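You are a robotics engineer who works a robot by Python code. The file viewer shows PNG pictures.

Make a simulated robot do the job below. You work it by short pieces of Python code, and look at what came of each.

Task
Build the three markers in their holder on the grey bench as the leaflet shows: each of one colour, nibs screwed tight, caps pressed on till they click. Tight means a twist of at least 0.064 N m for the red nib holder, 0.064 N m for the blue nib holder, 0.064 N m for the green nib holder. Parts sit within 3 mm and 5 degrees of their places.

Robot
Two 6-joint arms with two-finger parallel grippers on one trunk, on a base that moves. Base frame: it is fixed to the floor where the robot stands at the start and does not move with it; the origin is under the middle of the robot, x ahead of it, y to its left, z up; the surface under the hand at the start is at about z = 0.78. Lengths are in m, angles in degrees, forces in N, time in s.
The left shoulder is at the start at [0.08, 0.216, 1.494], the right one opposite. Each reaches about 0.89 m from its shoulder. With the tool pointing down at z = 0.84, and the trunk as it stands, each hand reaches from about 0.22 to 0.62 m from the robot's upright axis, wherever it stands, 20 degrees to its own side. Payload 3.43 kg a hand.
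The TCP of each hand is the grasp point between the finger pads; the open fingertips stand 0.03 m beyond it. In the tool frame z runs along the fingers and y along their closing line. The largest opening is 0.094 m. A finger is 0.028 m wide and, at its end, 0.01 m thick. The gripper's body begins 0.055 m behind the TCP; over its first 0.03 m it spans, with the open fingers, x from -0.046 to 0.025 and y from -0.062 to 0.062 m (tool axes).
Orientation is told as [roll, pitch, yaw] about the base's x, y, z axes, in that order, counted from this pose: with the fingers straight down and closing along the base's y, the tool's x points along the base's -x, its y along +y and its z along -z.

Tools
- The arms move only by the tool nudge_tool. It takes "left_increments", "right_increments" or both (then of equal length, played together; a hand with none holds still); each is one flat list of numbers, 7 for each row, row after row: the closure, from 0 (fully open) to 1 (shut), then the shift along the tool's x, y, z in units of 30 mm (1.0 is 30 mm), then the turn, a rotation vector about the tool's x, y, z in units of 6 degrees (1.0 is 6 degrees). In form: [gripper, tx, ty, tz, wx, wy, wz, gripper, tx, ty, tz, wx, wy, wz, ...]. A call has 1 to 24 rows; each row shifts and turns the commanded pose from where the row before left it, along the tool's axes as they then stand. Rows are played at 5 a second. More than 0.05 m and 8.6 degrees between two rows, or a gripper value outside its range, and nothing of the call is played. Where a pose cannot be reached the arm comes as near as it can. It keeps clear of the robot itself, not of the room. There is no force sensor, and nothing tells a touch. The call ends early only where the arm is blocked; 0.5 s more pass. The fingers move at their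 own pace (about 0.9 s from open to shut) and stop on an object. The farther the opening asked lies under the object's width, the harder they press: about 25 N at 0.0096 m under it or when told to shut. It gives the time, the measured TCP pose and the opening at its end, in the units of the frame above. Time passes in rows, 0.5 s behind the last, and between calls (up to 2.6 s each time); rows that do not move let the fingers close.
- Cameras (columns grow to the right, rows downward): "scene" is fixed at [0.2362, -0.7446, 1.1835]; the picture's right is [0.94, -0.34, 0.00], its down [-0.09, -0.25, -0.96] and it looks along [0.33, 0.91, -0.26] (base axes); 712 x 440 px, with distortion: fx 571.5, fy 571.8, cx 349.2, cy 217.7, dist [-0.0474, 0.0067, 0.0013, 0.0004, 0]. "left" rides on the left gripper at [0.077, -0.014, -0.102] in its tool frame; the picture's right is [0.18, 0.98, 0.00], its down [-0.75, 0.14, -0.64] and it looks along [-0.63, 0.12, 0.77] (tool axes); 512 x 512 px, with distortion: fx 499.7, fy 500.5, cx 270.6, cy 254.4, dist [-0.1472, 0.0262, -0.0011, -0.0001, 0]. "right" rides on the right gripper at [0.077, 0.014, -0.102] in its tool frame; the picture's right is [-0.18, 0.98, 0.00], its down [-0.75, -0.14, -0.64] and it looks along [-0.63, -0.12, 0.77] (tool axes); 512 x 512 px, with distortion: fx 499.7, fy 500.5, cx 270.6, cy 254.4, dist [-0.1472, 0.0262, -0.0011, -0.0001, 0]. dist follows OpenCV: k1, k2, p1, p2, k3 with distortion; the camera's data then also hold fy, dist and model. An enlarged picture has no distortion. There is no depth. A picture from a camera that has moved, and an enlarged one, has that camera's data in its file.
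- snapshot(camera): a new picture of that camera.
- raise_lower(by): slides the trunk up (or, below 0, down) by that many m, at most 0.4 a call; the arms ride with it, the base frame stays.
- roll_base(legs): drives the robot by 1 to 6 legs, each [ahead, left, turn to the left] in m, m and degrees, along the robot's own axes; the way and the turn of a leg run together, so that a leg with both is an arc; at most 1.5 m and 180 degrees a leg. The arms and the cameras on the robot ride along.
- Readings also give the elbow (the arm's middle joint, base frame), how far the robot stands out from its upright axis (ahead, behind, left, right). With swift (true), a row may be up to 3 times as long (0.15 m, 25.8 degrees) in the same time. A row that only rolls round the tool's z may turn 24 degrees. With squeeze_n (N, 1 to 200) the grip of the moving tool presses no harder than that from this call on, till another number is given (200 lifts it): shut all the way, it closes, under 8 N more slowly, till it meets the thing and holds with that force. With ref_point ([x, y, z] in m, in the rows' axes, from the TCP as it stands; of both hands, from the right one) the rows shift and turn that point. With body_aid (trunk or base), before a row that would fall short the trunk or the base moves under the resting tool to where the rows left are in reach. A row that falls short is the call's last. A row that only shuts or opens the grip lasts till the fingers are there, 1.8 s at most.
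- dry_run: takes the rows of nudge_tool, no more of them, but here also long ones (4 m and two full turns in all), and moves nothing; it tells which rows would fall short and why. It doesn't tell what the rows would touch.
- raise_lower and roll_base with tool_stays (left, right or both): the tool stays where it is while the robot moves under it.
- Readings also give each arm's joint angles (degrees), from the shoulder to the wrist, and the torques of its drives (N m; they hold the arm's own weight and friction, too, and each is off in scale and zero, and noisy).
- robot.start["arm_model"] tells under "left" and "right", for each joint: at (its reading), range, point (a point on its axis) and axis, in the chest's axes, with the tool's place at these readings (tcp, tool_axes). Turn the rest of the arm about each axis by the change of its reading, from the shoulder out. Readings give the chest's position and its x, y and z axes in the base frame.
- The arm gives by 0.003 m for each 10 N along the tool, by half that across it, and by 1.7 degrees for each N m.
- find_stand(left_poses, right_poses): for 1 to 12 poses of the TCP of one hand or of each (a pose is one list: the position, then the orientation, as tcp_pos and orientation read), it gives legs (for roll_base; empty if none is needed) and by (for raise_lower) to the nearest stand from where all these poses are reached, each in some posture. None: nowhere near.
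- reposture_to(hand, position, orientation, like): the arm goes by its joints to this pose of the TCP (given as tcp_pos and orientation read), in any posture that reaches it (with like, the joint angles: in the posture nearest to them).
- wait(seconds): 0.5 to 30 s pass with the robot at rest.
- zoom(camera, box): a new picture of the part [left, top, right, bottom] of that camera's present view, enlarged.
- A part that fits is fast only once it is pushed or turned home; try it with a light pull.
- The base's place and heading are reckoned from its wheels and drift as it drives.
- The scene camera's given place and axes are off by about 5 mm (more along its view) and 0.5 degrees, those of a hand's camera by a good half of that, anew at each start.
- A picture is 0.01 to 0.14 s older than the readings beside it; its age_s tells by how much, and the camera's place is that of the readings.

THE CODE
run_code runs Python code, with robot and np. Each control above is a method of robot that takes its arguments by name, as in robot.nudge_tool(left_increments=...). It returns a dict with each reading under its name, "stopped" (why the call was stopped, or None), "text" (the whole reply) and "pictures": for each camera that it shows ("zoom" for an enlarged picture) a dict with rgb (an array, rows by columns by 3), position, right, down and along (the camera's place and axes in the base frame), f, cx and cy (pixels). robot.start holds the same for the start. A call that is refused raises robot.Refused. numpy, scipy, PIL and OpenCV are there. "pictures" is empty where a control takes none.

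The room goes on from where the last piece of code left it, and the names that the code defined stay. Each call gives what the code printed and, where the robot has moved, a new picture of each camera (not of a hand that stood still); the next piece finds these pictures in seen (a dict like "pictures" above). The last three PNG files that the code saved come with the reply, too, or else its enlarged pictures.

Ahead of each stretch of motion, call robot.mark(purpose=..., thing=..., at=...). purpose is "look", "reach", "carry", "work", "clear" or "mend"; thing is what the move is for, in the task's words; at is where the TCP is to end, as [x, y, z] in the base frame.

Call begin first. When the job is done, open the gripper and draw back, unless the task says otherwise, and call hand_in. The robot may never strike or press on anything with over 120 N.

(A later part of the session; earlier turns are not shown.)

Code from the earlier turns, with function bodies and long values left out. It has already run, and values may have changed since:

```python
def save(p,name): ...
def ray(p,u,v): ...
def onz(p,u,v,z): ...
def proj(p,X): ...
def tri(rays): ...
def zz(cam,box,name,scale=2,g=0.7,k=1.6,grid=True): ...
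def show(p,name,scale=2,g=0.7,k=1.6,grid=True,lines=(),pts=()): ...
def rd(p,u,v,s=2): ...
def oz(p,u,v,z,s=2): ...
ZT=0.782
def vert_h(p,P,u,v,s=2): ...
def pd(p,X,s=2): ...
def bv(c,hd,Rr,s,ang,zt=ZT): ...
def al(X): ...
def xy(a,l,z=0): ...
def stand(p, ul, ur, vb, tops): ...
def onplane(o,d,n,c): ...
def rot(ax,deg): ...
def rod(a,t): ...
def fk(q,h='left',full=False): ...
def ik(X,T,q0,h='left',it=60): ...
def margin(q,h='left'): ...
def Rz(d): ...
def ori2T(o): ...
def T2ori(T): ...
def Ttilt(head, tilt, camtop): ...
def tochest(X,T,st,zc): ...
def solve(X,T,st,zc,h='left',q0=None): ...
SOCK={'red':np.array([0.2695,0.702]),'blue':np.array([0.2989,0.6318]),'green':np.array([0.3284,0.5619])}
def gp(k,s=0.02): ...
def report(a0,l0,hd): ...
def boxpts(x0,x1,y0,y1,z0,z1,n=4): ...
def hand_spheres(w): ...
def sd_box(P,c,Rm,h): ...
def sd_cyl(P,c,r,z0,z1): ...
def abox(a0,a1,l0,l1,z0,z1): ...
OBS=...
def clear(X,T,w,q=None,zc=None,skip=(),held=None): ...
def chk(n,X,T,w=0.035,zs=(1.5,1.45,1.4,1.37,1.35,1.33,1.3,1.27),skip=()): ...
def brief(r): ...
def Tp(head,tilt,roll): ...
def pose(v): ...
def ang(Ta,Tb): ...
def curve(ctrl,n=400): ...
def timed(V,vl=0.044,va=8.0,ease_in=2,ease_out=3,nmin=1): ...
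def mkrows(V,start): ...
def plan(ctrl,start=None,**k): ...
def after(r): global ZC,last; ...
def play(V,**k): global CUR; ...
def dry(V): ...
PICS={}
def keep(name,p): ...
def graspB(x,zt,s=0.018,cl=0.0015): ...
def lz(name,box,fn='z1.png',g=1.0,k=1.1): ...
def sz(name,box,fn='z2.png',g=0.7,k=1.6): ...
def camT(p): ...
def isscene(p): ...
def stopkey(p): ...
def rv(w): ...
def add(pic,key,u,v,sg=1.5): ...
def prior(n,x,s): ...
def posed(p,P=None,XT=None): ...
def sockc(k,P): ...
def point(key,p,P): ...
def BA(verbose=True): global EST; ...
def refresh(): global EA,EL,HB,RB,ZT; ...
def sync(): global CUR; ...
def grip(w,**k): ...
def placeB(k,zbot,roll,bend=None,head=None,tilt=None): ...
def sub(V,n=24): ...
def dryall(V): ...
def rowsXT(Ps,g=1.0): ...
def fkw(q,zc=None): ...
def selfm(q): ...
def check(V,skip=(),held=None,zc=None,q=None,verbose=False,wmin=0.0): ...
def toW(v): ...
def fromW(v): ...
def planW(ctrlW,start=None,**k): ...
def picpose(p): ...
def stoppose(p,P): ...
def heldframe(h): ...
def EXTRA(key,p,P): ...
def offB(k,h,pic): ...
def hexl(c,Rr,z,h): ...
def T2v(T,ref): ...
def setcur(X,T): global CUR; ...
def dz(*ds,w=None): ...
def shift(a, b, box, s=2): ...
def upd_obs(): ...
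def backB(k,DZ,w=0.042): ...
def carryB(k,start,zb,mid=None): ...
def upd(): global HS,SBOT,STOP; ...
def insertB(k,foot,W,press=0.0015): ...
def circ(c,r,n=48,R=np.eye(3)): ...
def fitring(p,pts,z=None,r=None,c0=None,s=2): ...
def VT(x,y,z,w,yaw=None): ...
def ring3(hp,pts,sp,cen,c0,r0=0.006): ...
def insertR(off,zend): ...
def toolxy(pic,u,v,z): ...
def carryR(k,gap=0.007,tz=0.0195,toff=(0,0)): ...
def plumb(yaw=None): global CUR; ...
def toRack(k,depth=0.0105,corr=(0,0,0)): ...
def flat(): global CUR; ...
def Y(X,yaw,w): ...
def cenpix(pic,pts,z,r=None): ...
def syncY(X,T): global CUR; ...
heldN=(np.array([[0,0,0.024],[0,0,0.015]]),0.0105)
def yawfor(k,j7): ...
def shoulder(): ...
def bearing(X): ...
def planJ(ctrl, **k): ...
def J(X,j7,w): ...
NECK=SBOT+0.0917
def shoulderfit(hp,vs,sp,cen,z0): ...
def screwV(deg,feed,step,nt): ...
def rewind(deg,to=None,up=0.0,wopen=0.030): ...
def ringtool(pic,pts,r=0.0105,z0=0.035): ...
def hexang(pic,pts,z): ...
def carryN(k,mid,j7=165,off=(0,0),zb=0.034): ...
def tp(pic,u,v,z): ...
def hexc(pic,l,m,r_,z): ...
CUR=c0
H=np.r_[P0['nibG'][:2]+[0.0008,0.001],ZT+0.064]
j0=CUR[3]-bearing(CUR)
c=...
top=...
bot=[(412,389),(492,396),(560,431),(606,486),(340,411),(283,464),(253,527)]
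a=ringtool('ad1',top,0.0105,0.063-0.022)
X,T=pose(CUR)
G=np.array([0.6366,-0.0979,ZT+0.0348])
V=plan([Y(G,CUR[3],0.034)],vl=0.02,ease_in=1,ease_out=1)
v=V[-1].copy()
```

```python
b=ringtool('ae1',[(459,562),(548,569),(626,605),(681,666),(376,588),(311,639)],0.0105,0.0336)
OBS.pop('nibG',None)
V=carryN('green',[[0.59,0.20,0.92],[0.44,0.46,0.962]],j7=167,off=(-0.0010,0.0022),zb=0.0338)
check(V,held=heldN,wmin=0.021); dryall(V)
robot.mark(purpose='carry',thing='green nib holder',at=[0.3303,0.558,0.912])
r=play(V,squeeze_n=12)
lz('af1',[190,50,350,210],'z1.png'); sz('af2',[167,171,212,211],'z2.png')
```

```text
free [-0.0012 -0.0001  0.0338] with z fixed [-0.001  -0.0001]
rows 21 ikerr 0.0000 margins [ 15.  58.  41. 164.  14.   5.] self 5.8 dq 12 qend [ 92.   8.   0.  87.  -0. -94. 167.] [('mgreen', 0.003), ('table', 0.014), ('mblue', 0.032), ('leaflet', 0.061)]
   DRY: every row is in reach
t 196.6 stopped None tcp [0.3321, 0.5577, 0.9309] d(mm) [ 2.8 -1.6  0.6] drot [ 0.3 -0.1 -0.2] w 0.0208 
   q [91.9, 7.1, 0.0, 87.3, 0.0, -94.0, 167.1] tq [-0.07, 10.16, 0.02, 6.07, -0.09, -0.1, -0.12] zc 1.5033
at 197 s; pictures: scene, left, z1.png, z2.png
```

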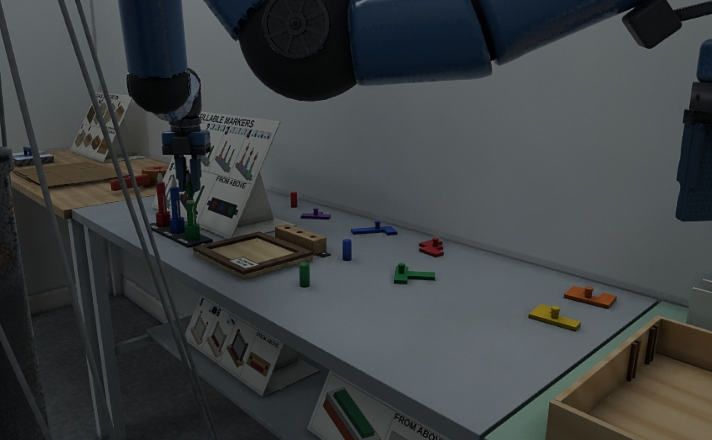

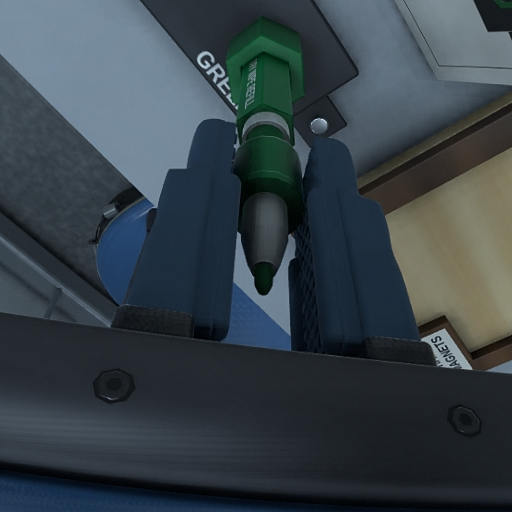

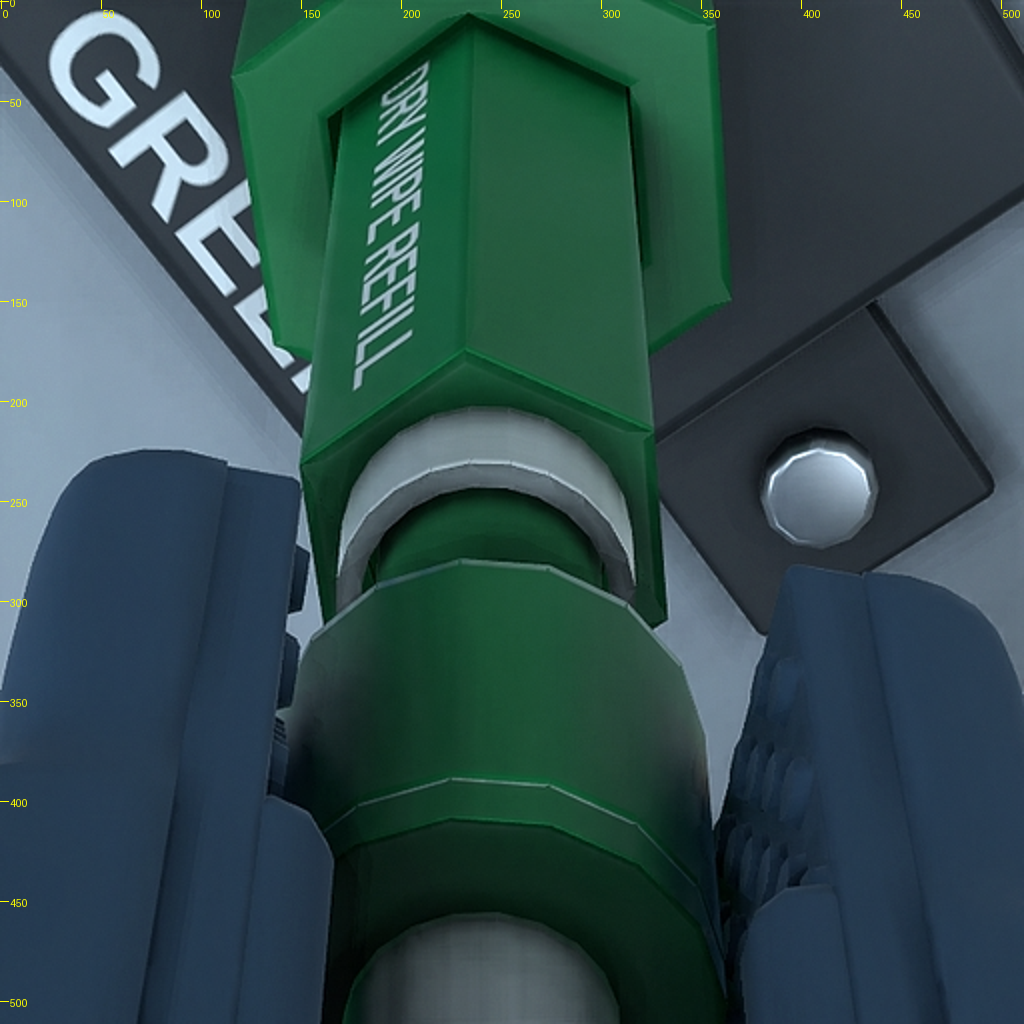

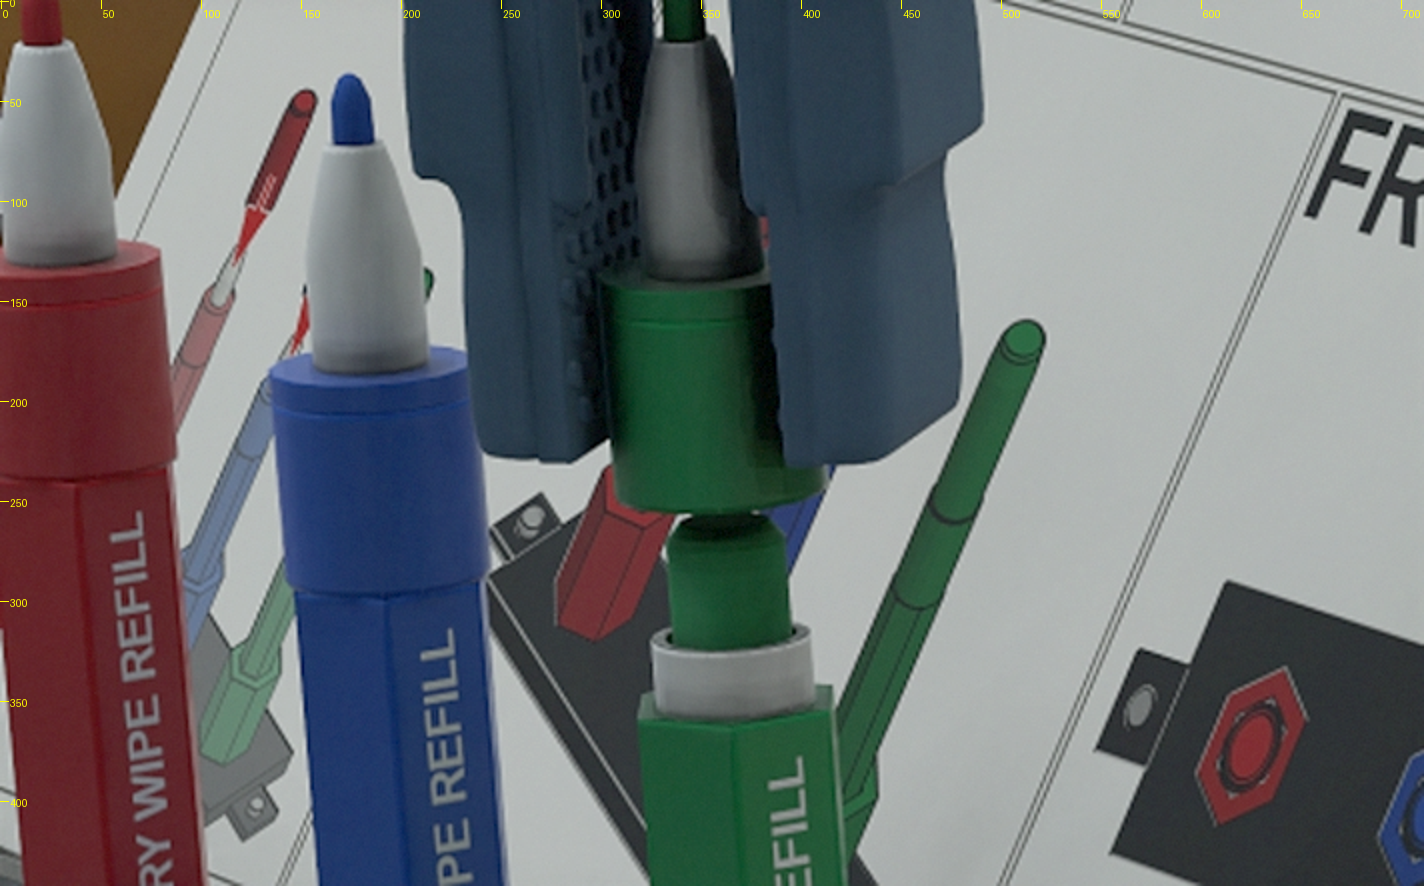

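```python
nk=ring3('af1',[(465,460),(504,461),(541,471),(576,492),(604,518),(624,552),(634,590),(426,467),(392,485),(364,512),(345,547),(338,585)],'af2',(730,637),np.r_[SOCK['green'],NECK],0.008)
rm=ring3('af1',[(459,560),(548,565),(627,602),(682,665),(376,586),(311,638)],'af2',(721.5,491.5),np.r_[SOCK['green'],0.897],0.0105)
print('neck-rim',((nk-rm)*1e3).round(2))
Sc=posed(PICS['af2']); print(pd(Sc,nk[:3]),pd(Sc,np.r_[rm[:2],nk[2]]), pd(Sc,np.r_[SOCK['green'],nk[2]]), pd(Sc,rm[:3]))
```

```text
ring [0.3312 0.5567 0.8798 0.0078] res 2.7 [6.2 0.1]
  ring [0.3311 0.5556 0.8953 0.011 ] res 2.7 [4.2 0.1]
neck-rim [  0.05   1.12 -15.51  -3.17]
[[736.164  637.0525]] [[736.5924 639.5384]] [[727.0995 636.7306]] [[725.7081 491.568 ]]
at 197 s; pictures: none, as the robot has not moved
```

```python
zr=0.034
R_=ringtool('af1',[(459,560),(548,565),(627,602),(682,665),(376,586),(311,638)],0.0105,zr)
N_=ringtool('af1',[(465,460),(504,461),(541,471),(576,492),(604,518),(624,552),(634,590),(426,467),(392,485),(364,512),(345,547),(338,585)],0.0078,zr+0.0154)
off=N_[:2]-R_[:2]; X,T=pose(CUR); print('tool',off*1e3,'base',(T@np.r_[off,0])*1e3)
```

```text
free [-0.0015  0.      0.0348] with z fixed [-0.0011 -0.    ]
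  free [-0.0015 -0.0003  0.0513] with z fixed [-0.0007 -0.0005]
tool [ 0.3862 -0.4325] base [-0.2475  0.5243  0.    ]
at 197 s; pictures: none, as the robot has not moved
```

```python
a=CUR[:3].copy(); d=np.array([-0.0001,0.0009,0])
V=np.array([Y(a+d+[0,0,-0.003],CUR[3],0),Y(a+d+[0,0,-0.010],CUR[3],0),Y(a+d+[0,0,-0.0150],CUR[3],0)])
r=play(V,squeeze_n=12)
lz('ag1',[190,50,350,210],'z1.png'); sz('ag2',[167,171,212,211],'z2.png')
print(shift('af2','ag2',(630,200,760,340)))
```

```text
t 197.4 stopped None tcp [0.3323, 0.5588, 0.9151] d(mm) [ 3.1 -1.4 -0.2] drot [ 0.3 -0.1 -0.2] w 0.0208 
   q [92.0, 7.5, 0.0, 84.1, 0.1, -91.3, 167.0] tq [-0.36, 10.15, 0.42, 6.42, -0.12, -0.03, -0.02] zc 1.5033
[  6.99 138.15   0.98]
at 197 s; pictures: scene, left, z1.png, z2.png
```

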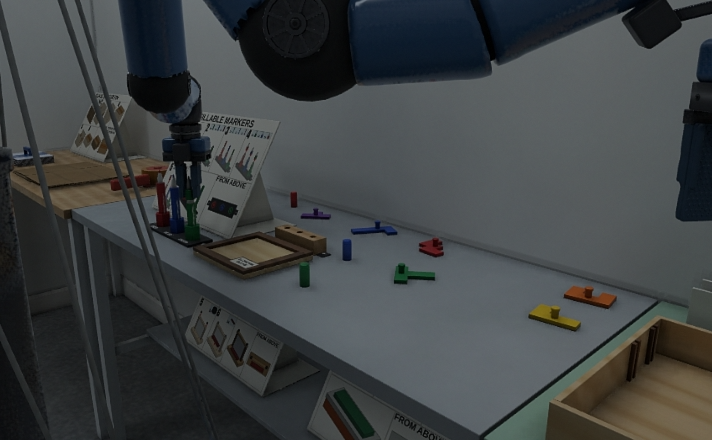

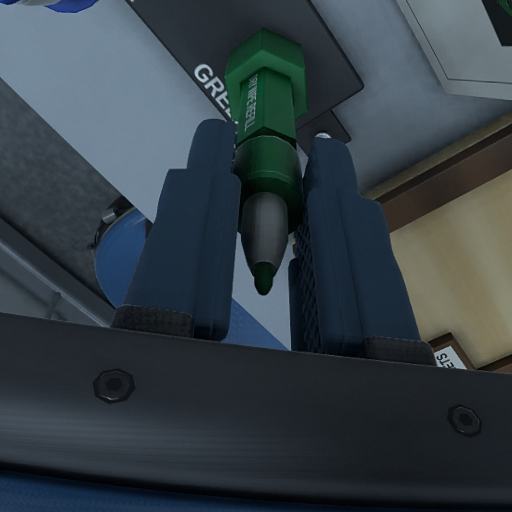

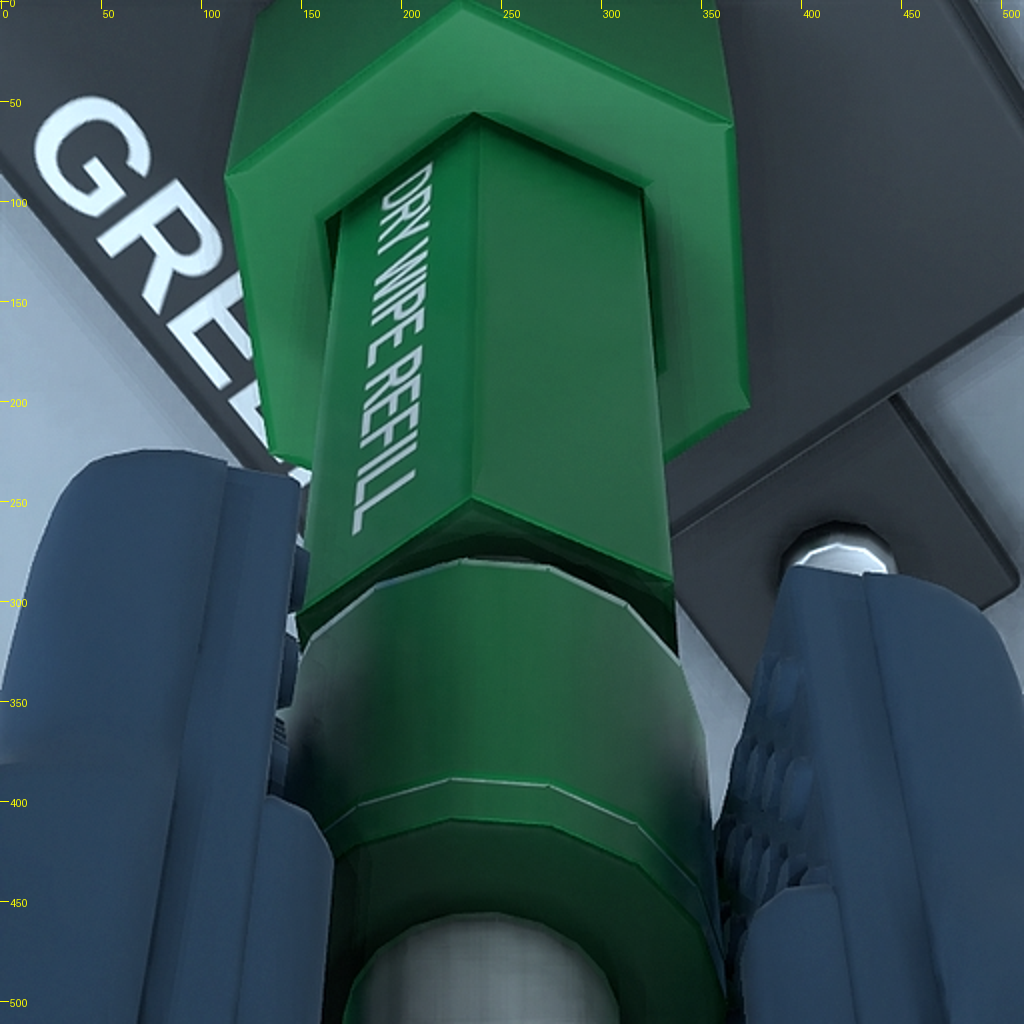

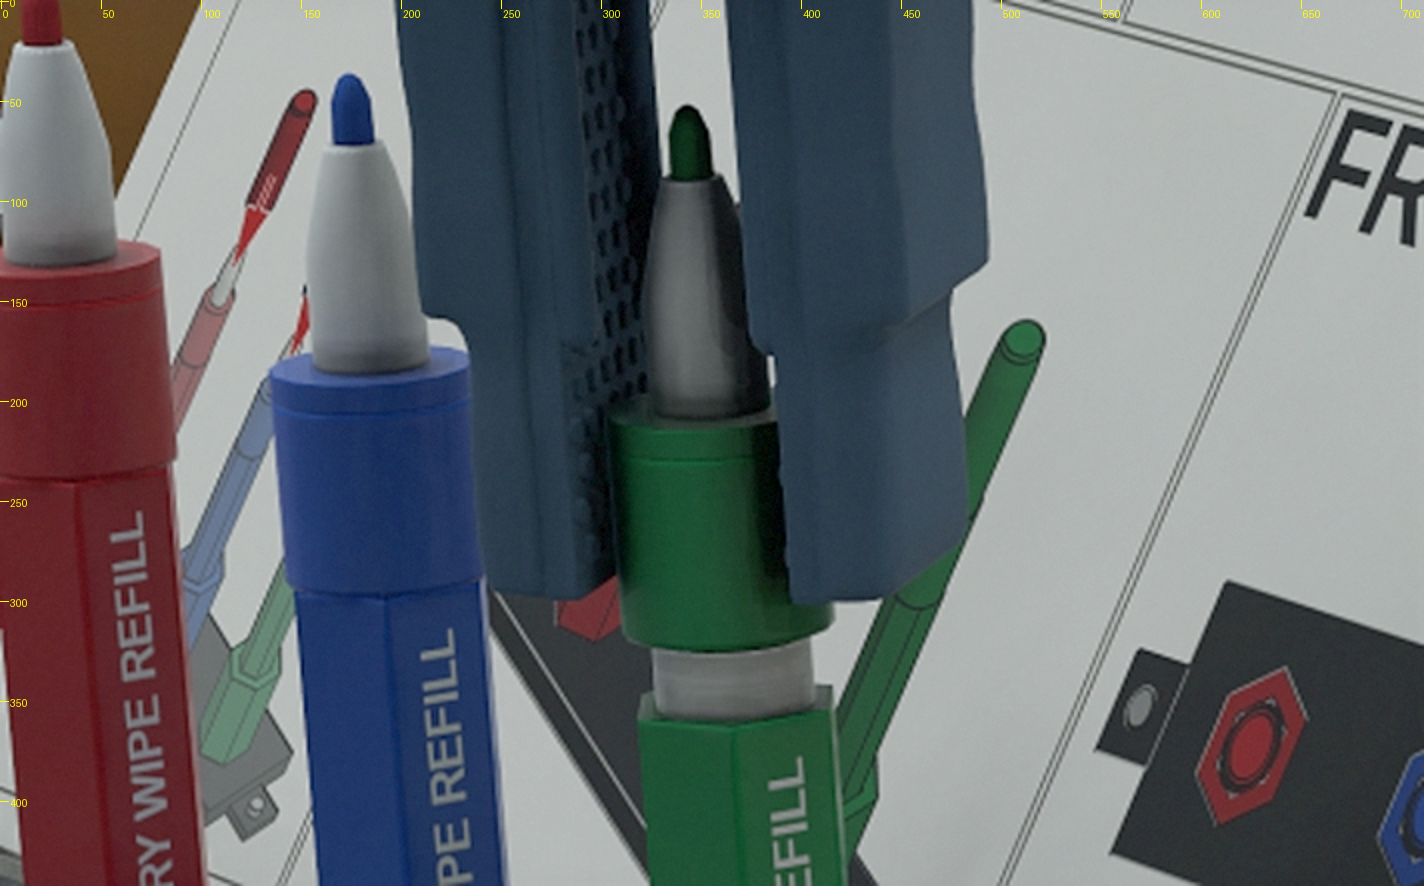

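```python
def hexm(pic,P,z): return np.mean([tp(pic,u,v,z) for u,v in P],axis=0)
h1=hexm('af1',[(301,464),(464,348),(654,429)],zr+0.0154+0.007); h2=hexm('ag1',[(298,614),(472,495),(673,580)],zr+0.00075+0.007)
off=N_[:2]+(h2-h1)-R_[:2]; X,T=pose(CUR); db=(T@np.r_[off,0]); print('tool',off*1e3,'base',db*1e3)
if np.linalg.norm(off)<0.001:
    a=CUR[:3].copy(); d=0.6*db
    V=np.array([Y(a+d+[0,0,-0.0026],CUR[3],0),Y(a+d+[0,0,-0.0052],CUR[3],0)])
    r=play(V,squeeze_n=12)
    lz('ah1',[190,50,350,210],'z1.png'); sz('ah2',[167,171,212,211],'z2.png')
    print(shift('ag2','ah2',(640,340,760,480)))
```

```text
tool [-0.6886  0.3027] base [ 0.0099 -0.7522  0.    ]
t 198.3 stopped None tcp [0.3316, 0.5571, 0.9124] d(mm) [ 2.4 -2.7  2.3] drot [ 0.3 -0.1 -0.3] w 0.0207 
   q [92.0, 7.5, 0.0, 83.5, 0.0, -90.6, 167.0] tq [-0.46, 7.97, 0.11, 4.74, -0.08, 0.01, -0.17] zc 1.5048
[ 2.35 31.83  0.98]
at 198 s; pictures: scene, left, z1.png, z2.png
```

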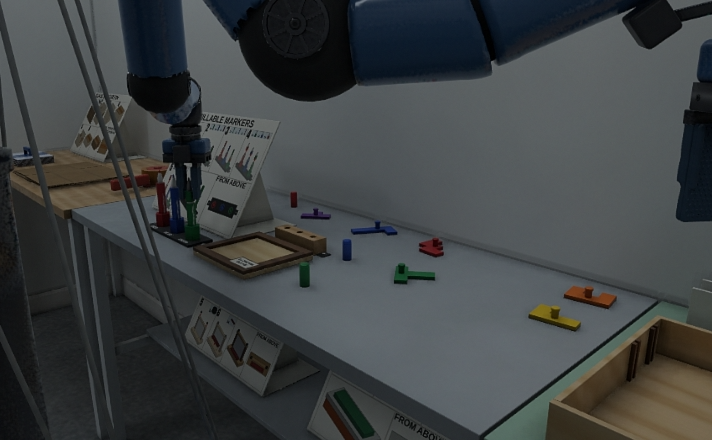

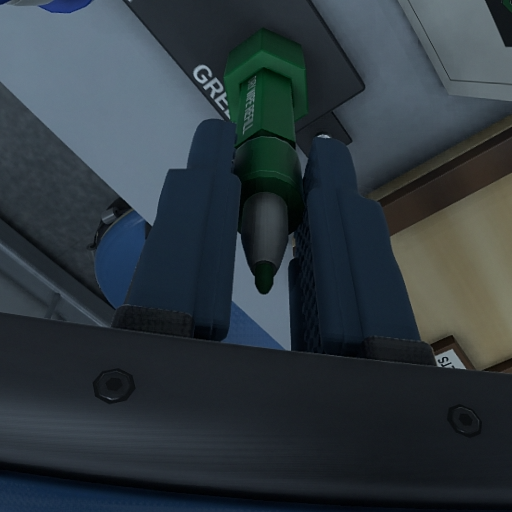

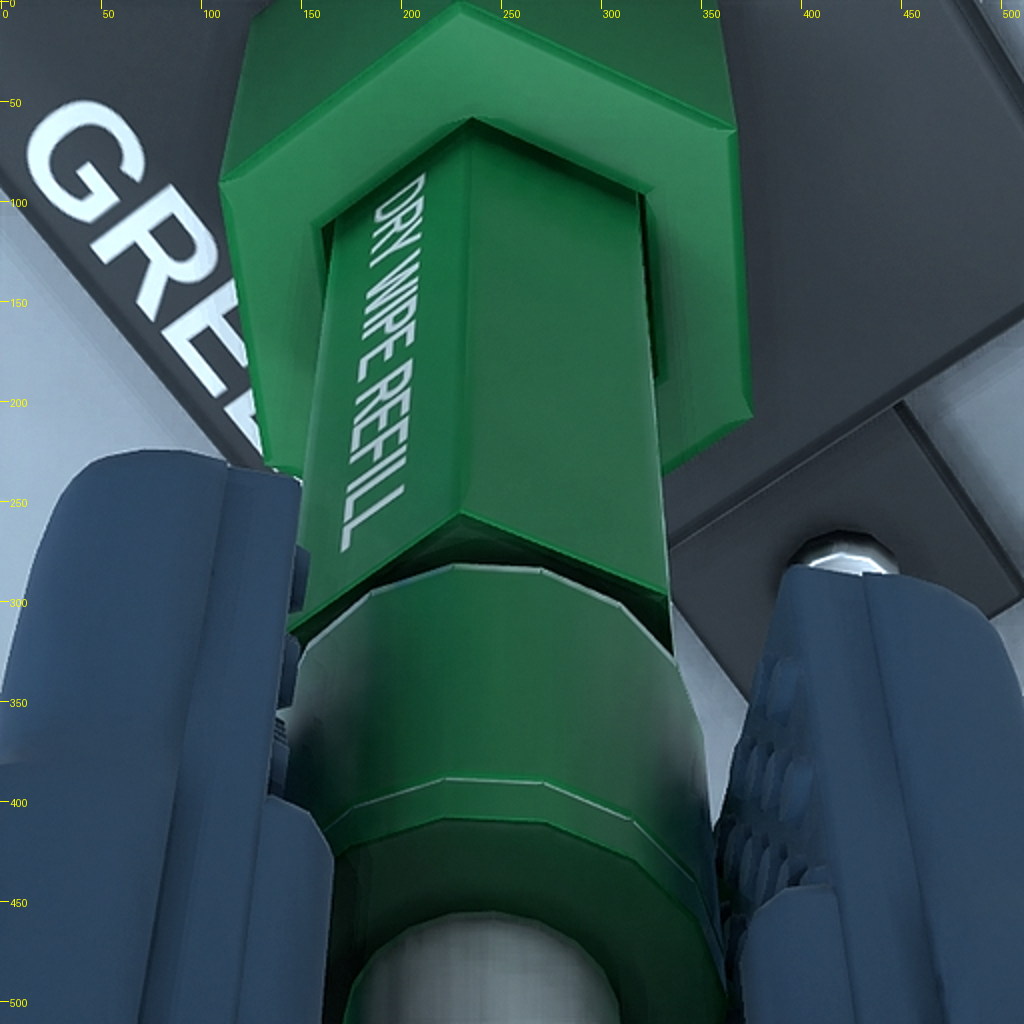

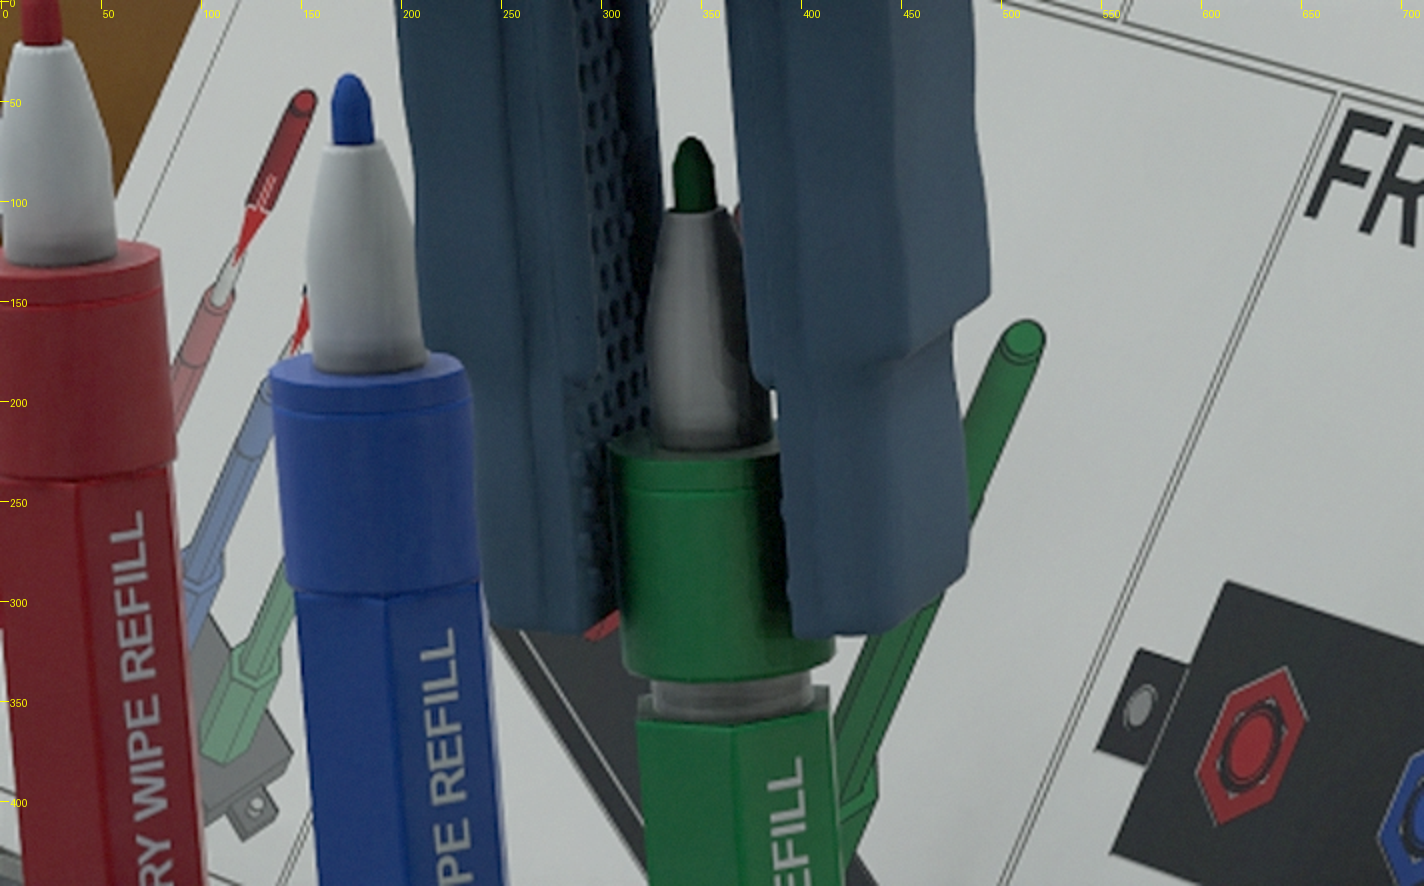

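```python
robot.mark(purpose='work',thing='green nib holder',at=[0.3303,0.5571,0.907])
V=screwV(335,0.0010,21,np.array([-0.0011,0.])); V[:,1]+=np.linspace(0,0.0003,len(V)); V[:,0]+=np.linspace(0,-0.0006,len(V))
check(V,skip=('mgreen',),wmin=0.03)
r=play(V,squeeze_n=12)
lz('ai1',[190,50,350,210],'z1.png'); sz('ai2',[167,171,212,211],'z2.png')
X,T=pose(CUR); print(CUR, X+T@[-0.0011,0,0])
```

```text
rows 16 ikerr 0.0000 margins [ 14.  74.  64. 164.  25.   4.] self 21.1 dq 21 qend [  92.    8.    0.   82.   -0.  -90. -168.] [('mblue', 0.025), ('sockgreen', 0.059), ('sockblue', 0.064), ('mred', 0.07)]
t 201.8 stopped None tcp [0.3305, 0.5582, 0.9107] d(mm) [ 2.3 -2.   1.6] drot [ 0.  -0.1 -0.2] w 0.0198 
   q [92.1, 7.7, 0.0, 82.8, 0.1, -90.6, -168.1] tq [-0.96, 9.57, 0.2, 4.55, -0.05, 0.17, -0.14] zc 1.5048
[  0.3282   0.5602   0.9091 -87.973    0.       0.       0.    ] [0.3282 0.5591 0.9091]
at 202 s; pictures: scene, left, z1.png, z2.png
```

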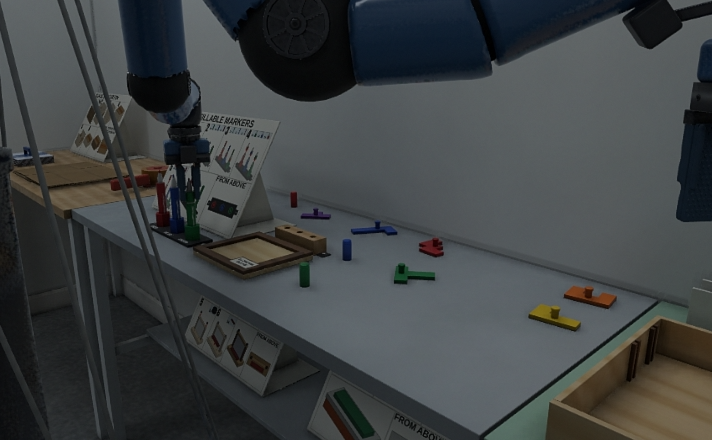

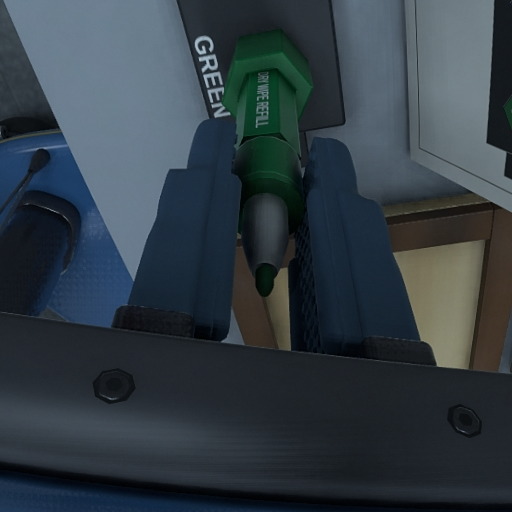

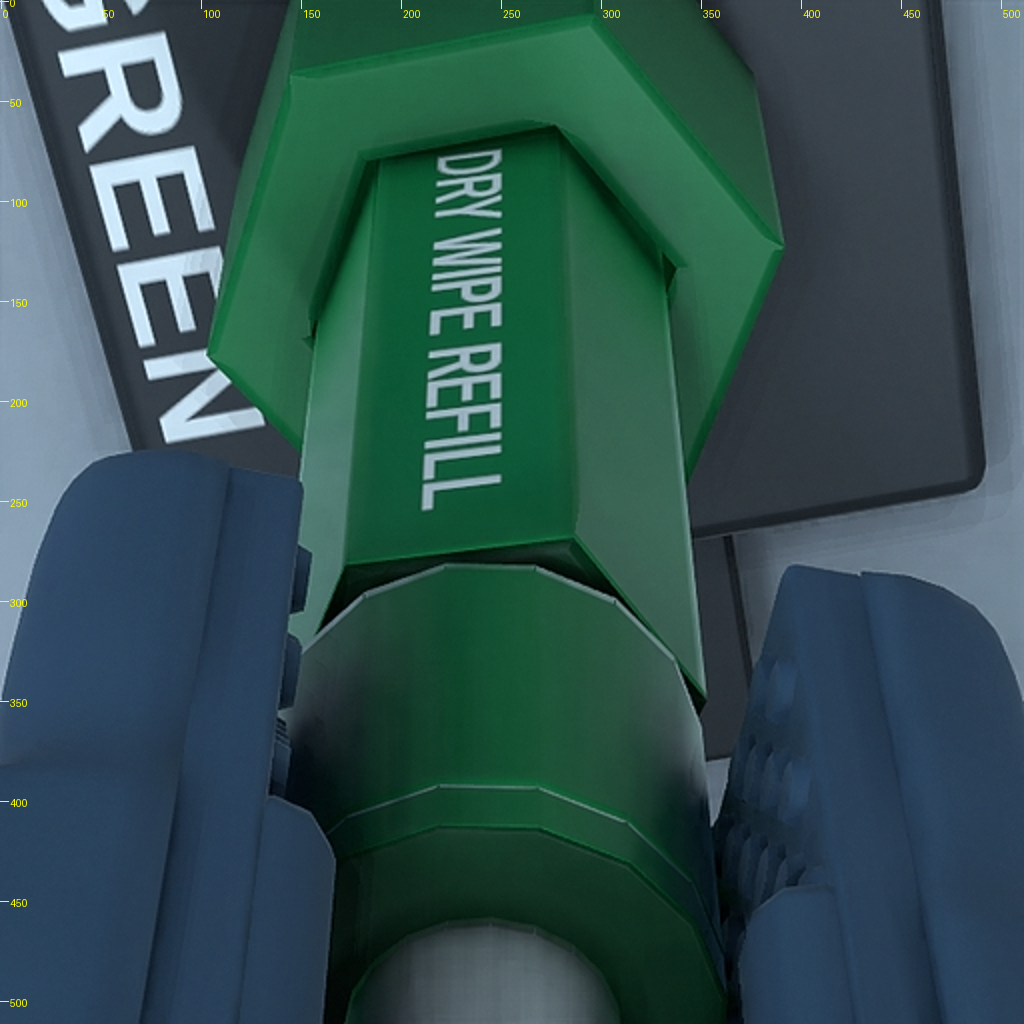

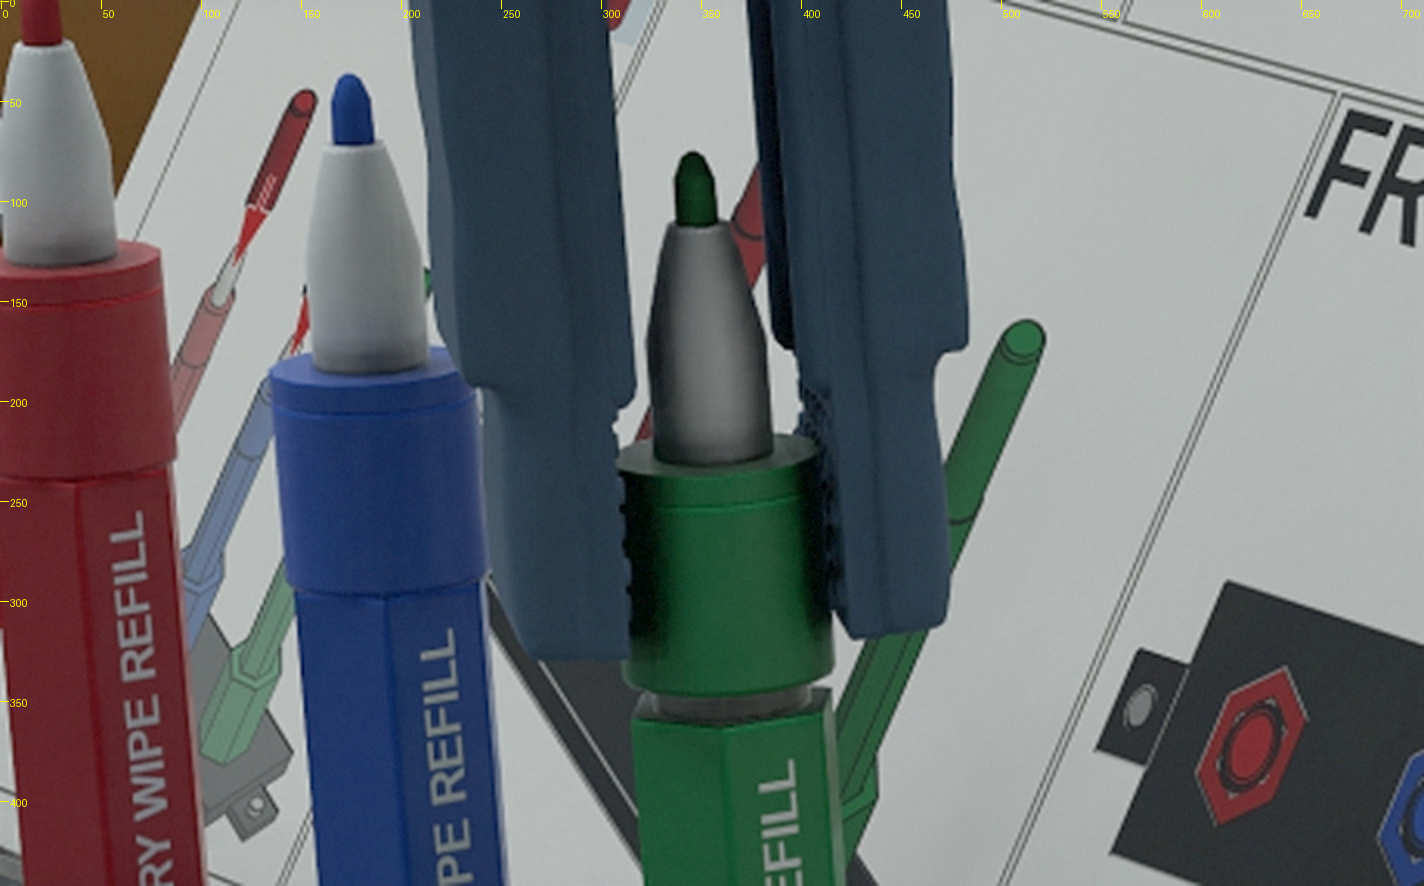

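```python
r=play(rewind(335,to=[0.3282,0.5591,0],up=0.0010),squeeze_n=12)
lz('aj1',[190,50,350,210],'z4.png')
r=play(screwV(335,0.0018,21,np.array([-0.0002,0.])),squeeze_n=12)
sz('ak2',[167,171,212,211],'z5.png')
r=play(rewind(335,to=[0.3282,0.5591,0],up=0.0002),squeeze_n=12)
lz('al1',[190,50,350,210],'z1.png')
r=play(screwV(335,0.0017,21,np.array([-0.0001,0.])),squeeze_n=12)
lz('am1',[190,50,350,210],'z2.png'); sz('am2',[167,171,212,211],'z3.png')
```

```text
t 206.5 stopped None tcp [0.3313, 0.5578, 0.9105] d(mm) [ 3.1 -1.3  0.4] drot [ 0.1 -0.  -0.4] w 0.0207 
   q [92.0, 7.4, 0.0, 83.1, 0.1, -90.4, 166.8] tq [-0.82, 10.68, -0.02, 5.71, -0.08, -0.08, -0.08] zc 1.5047
t 210.1 stopped None tcp [0.3307, 0.5578, 0.9075] d(mm) [ 2.6 -1.3 -0.8] drot [-0.1 -0.1 -0.6] w 0.0202 
   q [92.1, 7.5, 0.0, 82.8, 0.1, -90.2, -168.4] tq [-0.77, 11.39, 0.59, 5.63, -0.2, -0.05, -0.16] zc 1.5047
t 215.5 stopped None tcp [0.331, 0.5577, 0.9075] d(mm) [ 2.8 -1.4 -1. ] drot [-0.  -0.1 -0.4] w 0.0208 
   q [92.0, 7.5, 0.0, 82.8, 0.1, -90.2, 166.9] tq [-0.38, 10.79, 0.35, 5.98, -0.08, -0.07, -0.1] zc 1.5047
t 219.2 stopped None tcp [0.3305, 0.5576, 0.9072] d(mm) [ 2.3 -1.5  0.4] drot [ 0.1 -0.1 -0.6] w 0.0207 
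   q [92.0, 7.4, 0.0, 82.7, 0.0, -89.9, -168.4] tq [-0.8, 11.07, -0.25, 5.71, -0.19, -0.08, -0.15] zc 1.5047
at 219 s; pictures: scene, left, z1.png, z2.png, z3.png
```

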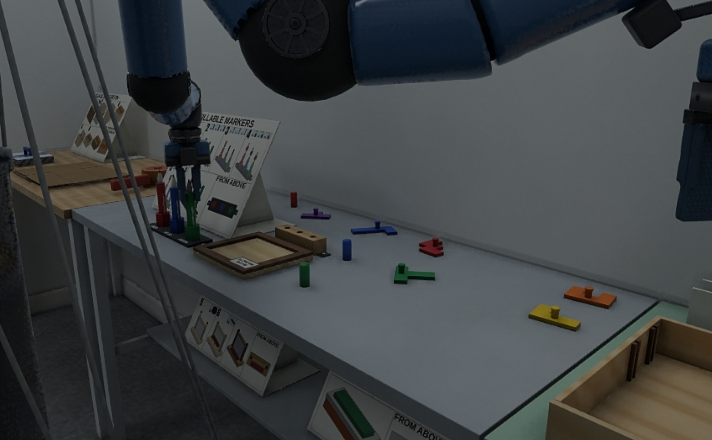

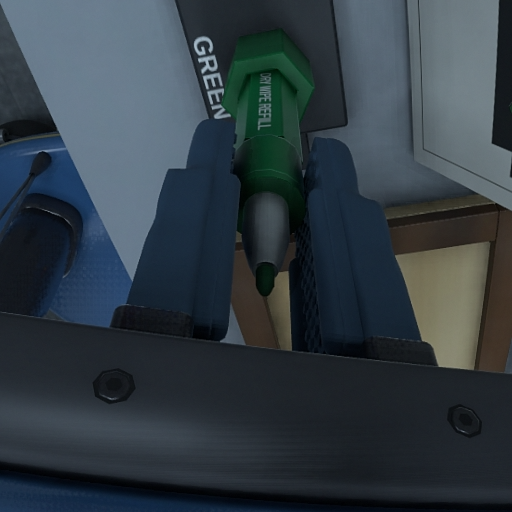

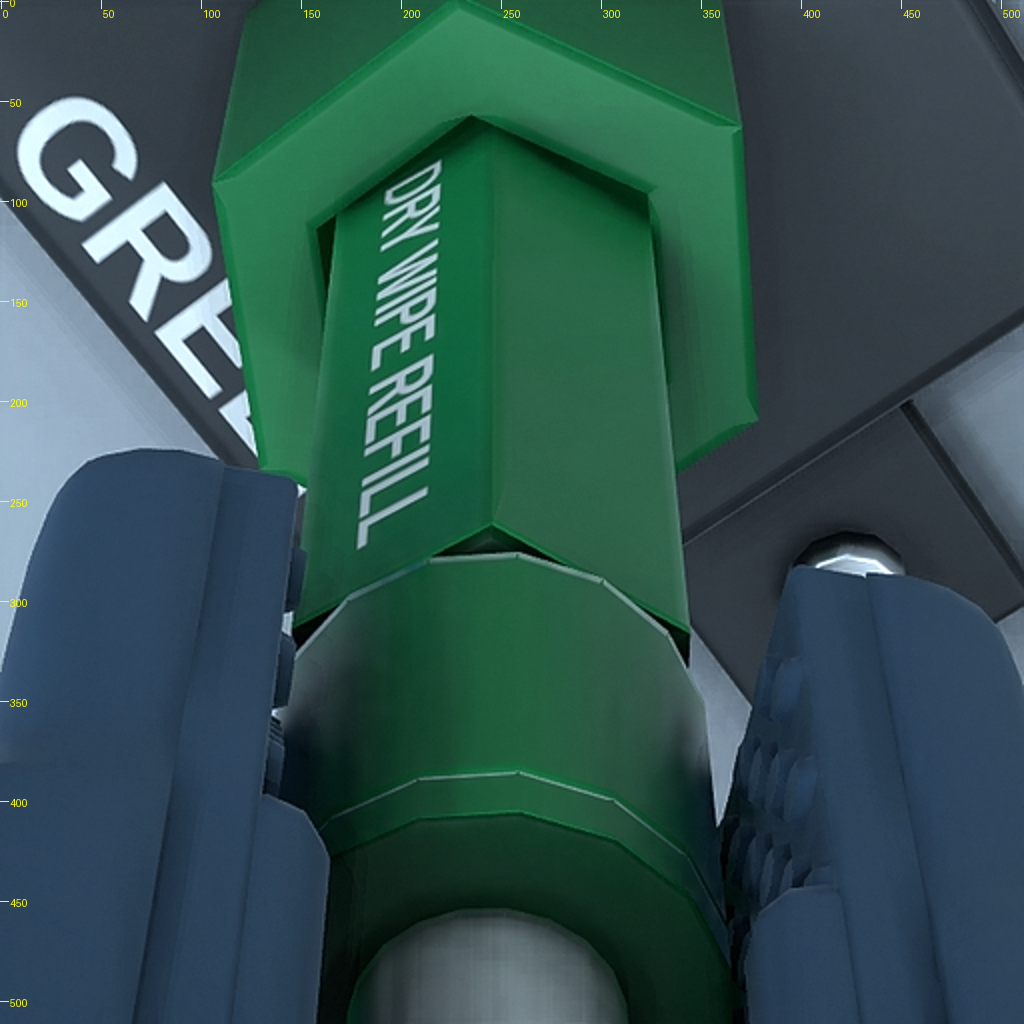

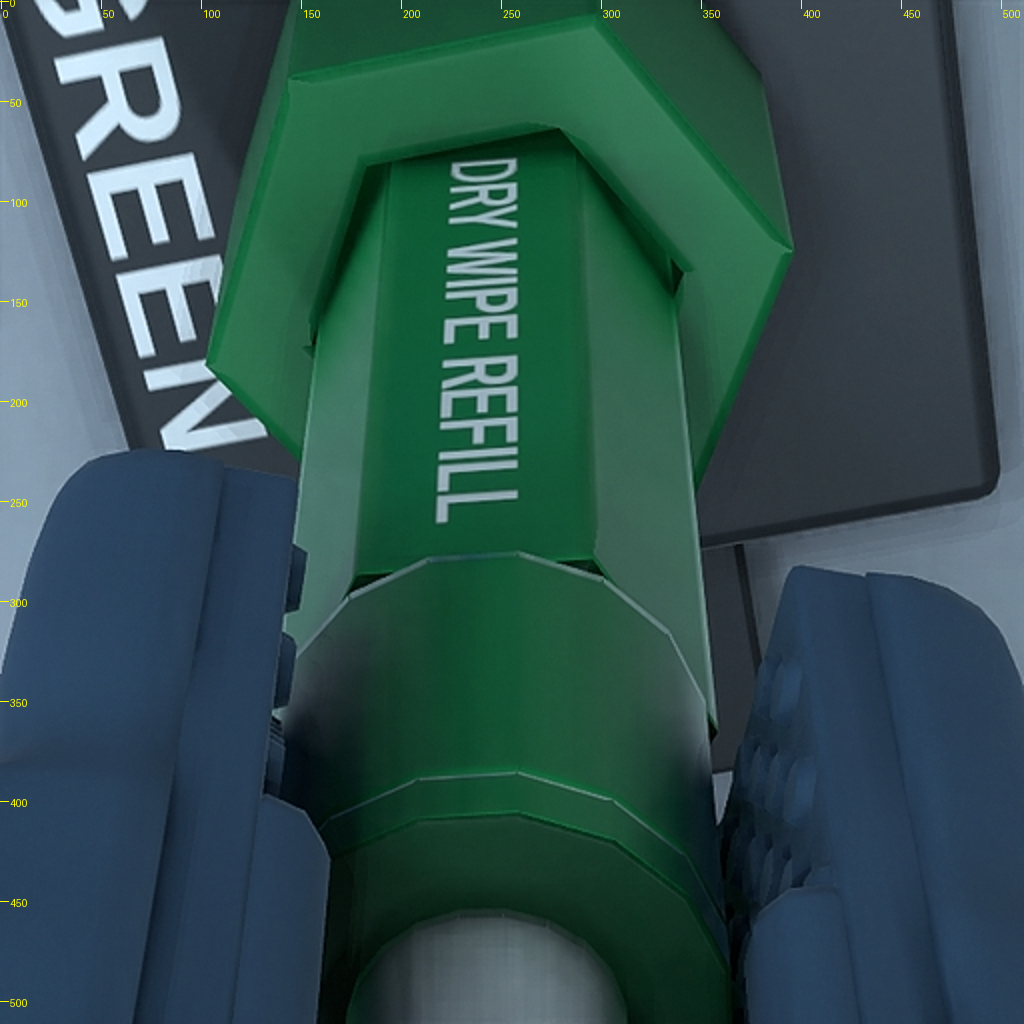

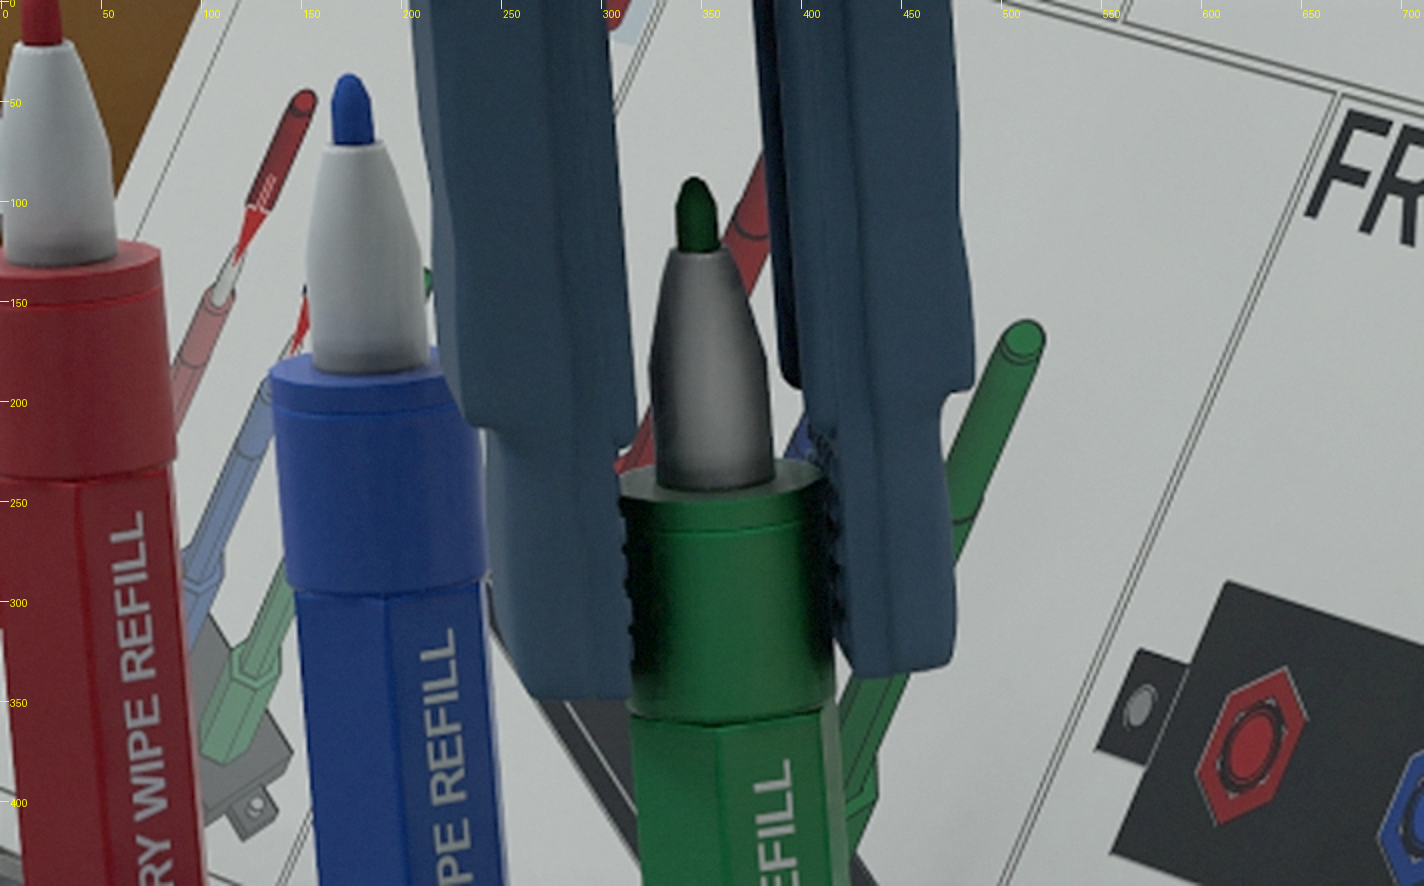

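```python
r=play(rewind(335,up=0.0003),squeeze_n=22)
lz('an1',[190,50,350,210],'z1.png')
V=screwV(100,0.0007,20,np.array([-0.0001,0.])); c0=CUR.copy(); CUR=V[-1].copy(); V2=screwV(50,0,10,np.array([-0.0001,0.])); CUR=c0
r=play(np.r_[V,V2],squeeze_n=22)
lz('ao1',[190,50,350,210],'z2.png'); sz('ao2',[167,171,212,211],'z3.png')
```

```text
t 224.2 stopped None tcp [0.3307, 0.5576, 0.9074] d(mm) [ 2.5 -1.5  0.3] drot [ 0.3 -0.  -0.5] w 0.0203 
   q [92.0, 7.3, 0.0, 82.8, 0.1, -89.8, 166.7] tq [-0.66, 10.68, 0.1, 5.74, -0.12, -0.04, -0.05] zc 1.5047
t 226.6 stopped None tcp [0.3304, 0.5581, 0.9069] d(mm) [ 2.3 -0.8  0.5] drot [ 0.1 -0.2 -0.6] w 0.0206 
   q [92.1, 7.5, 0.0, 82.4, 0.1, -89.9, 16.5] tq [-0.75, 11.1, -0.08, 5.98, -0.1, -0.13, -0.25] zc 1.5047
at 227 s; pictures: scene, left, z1.png, z2.png, z3.png
```

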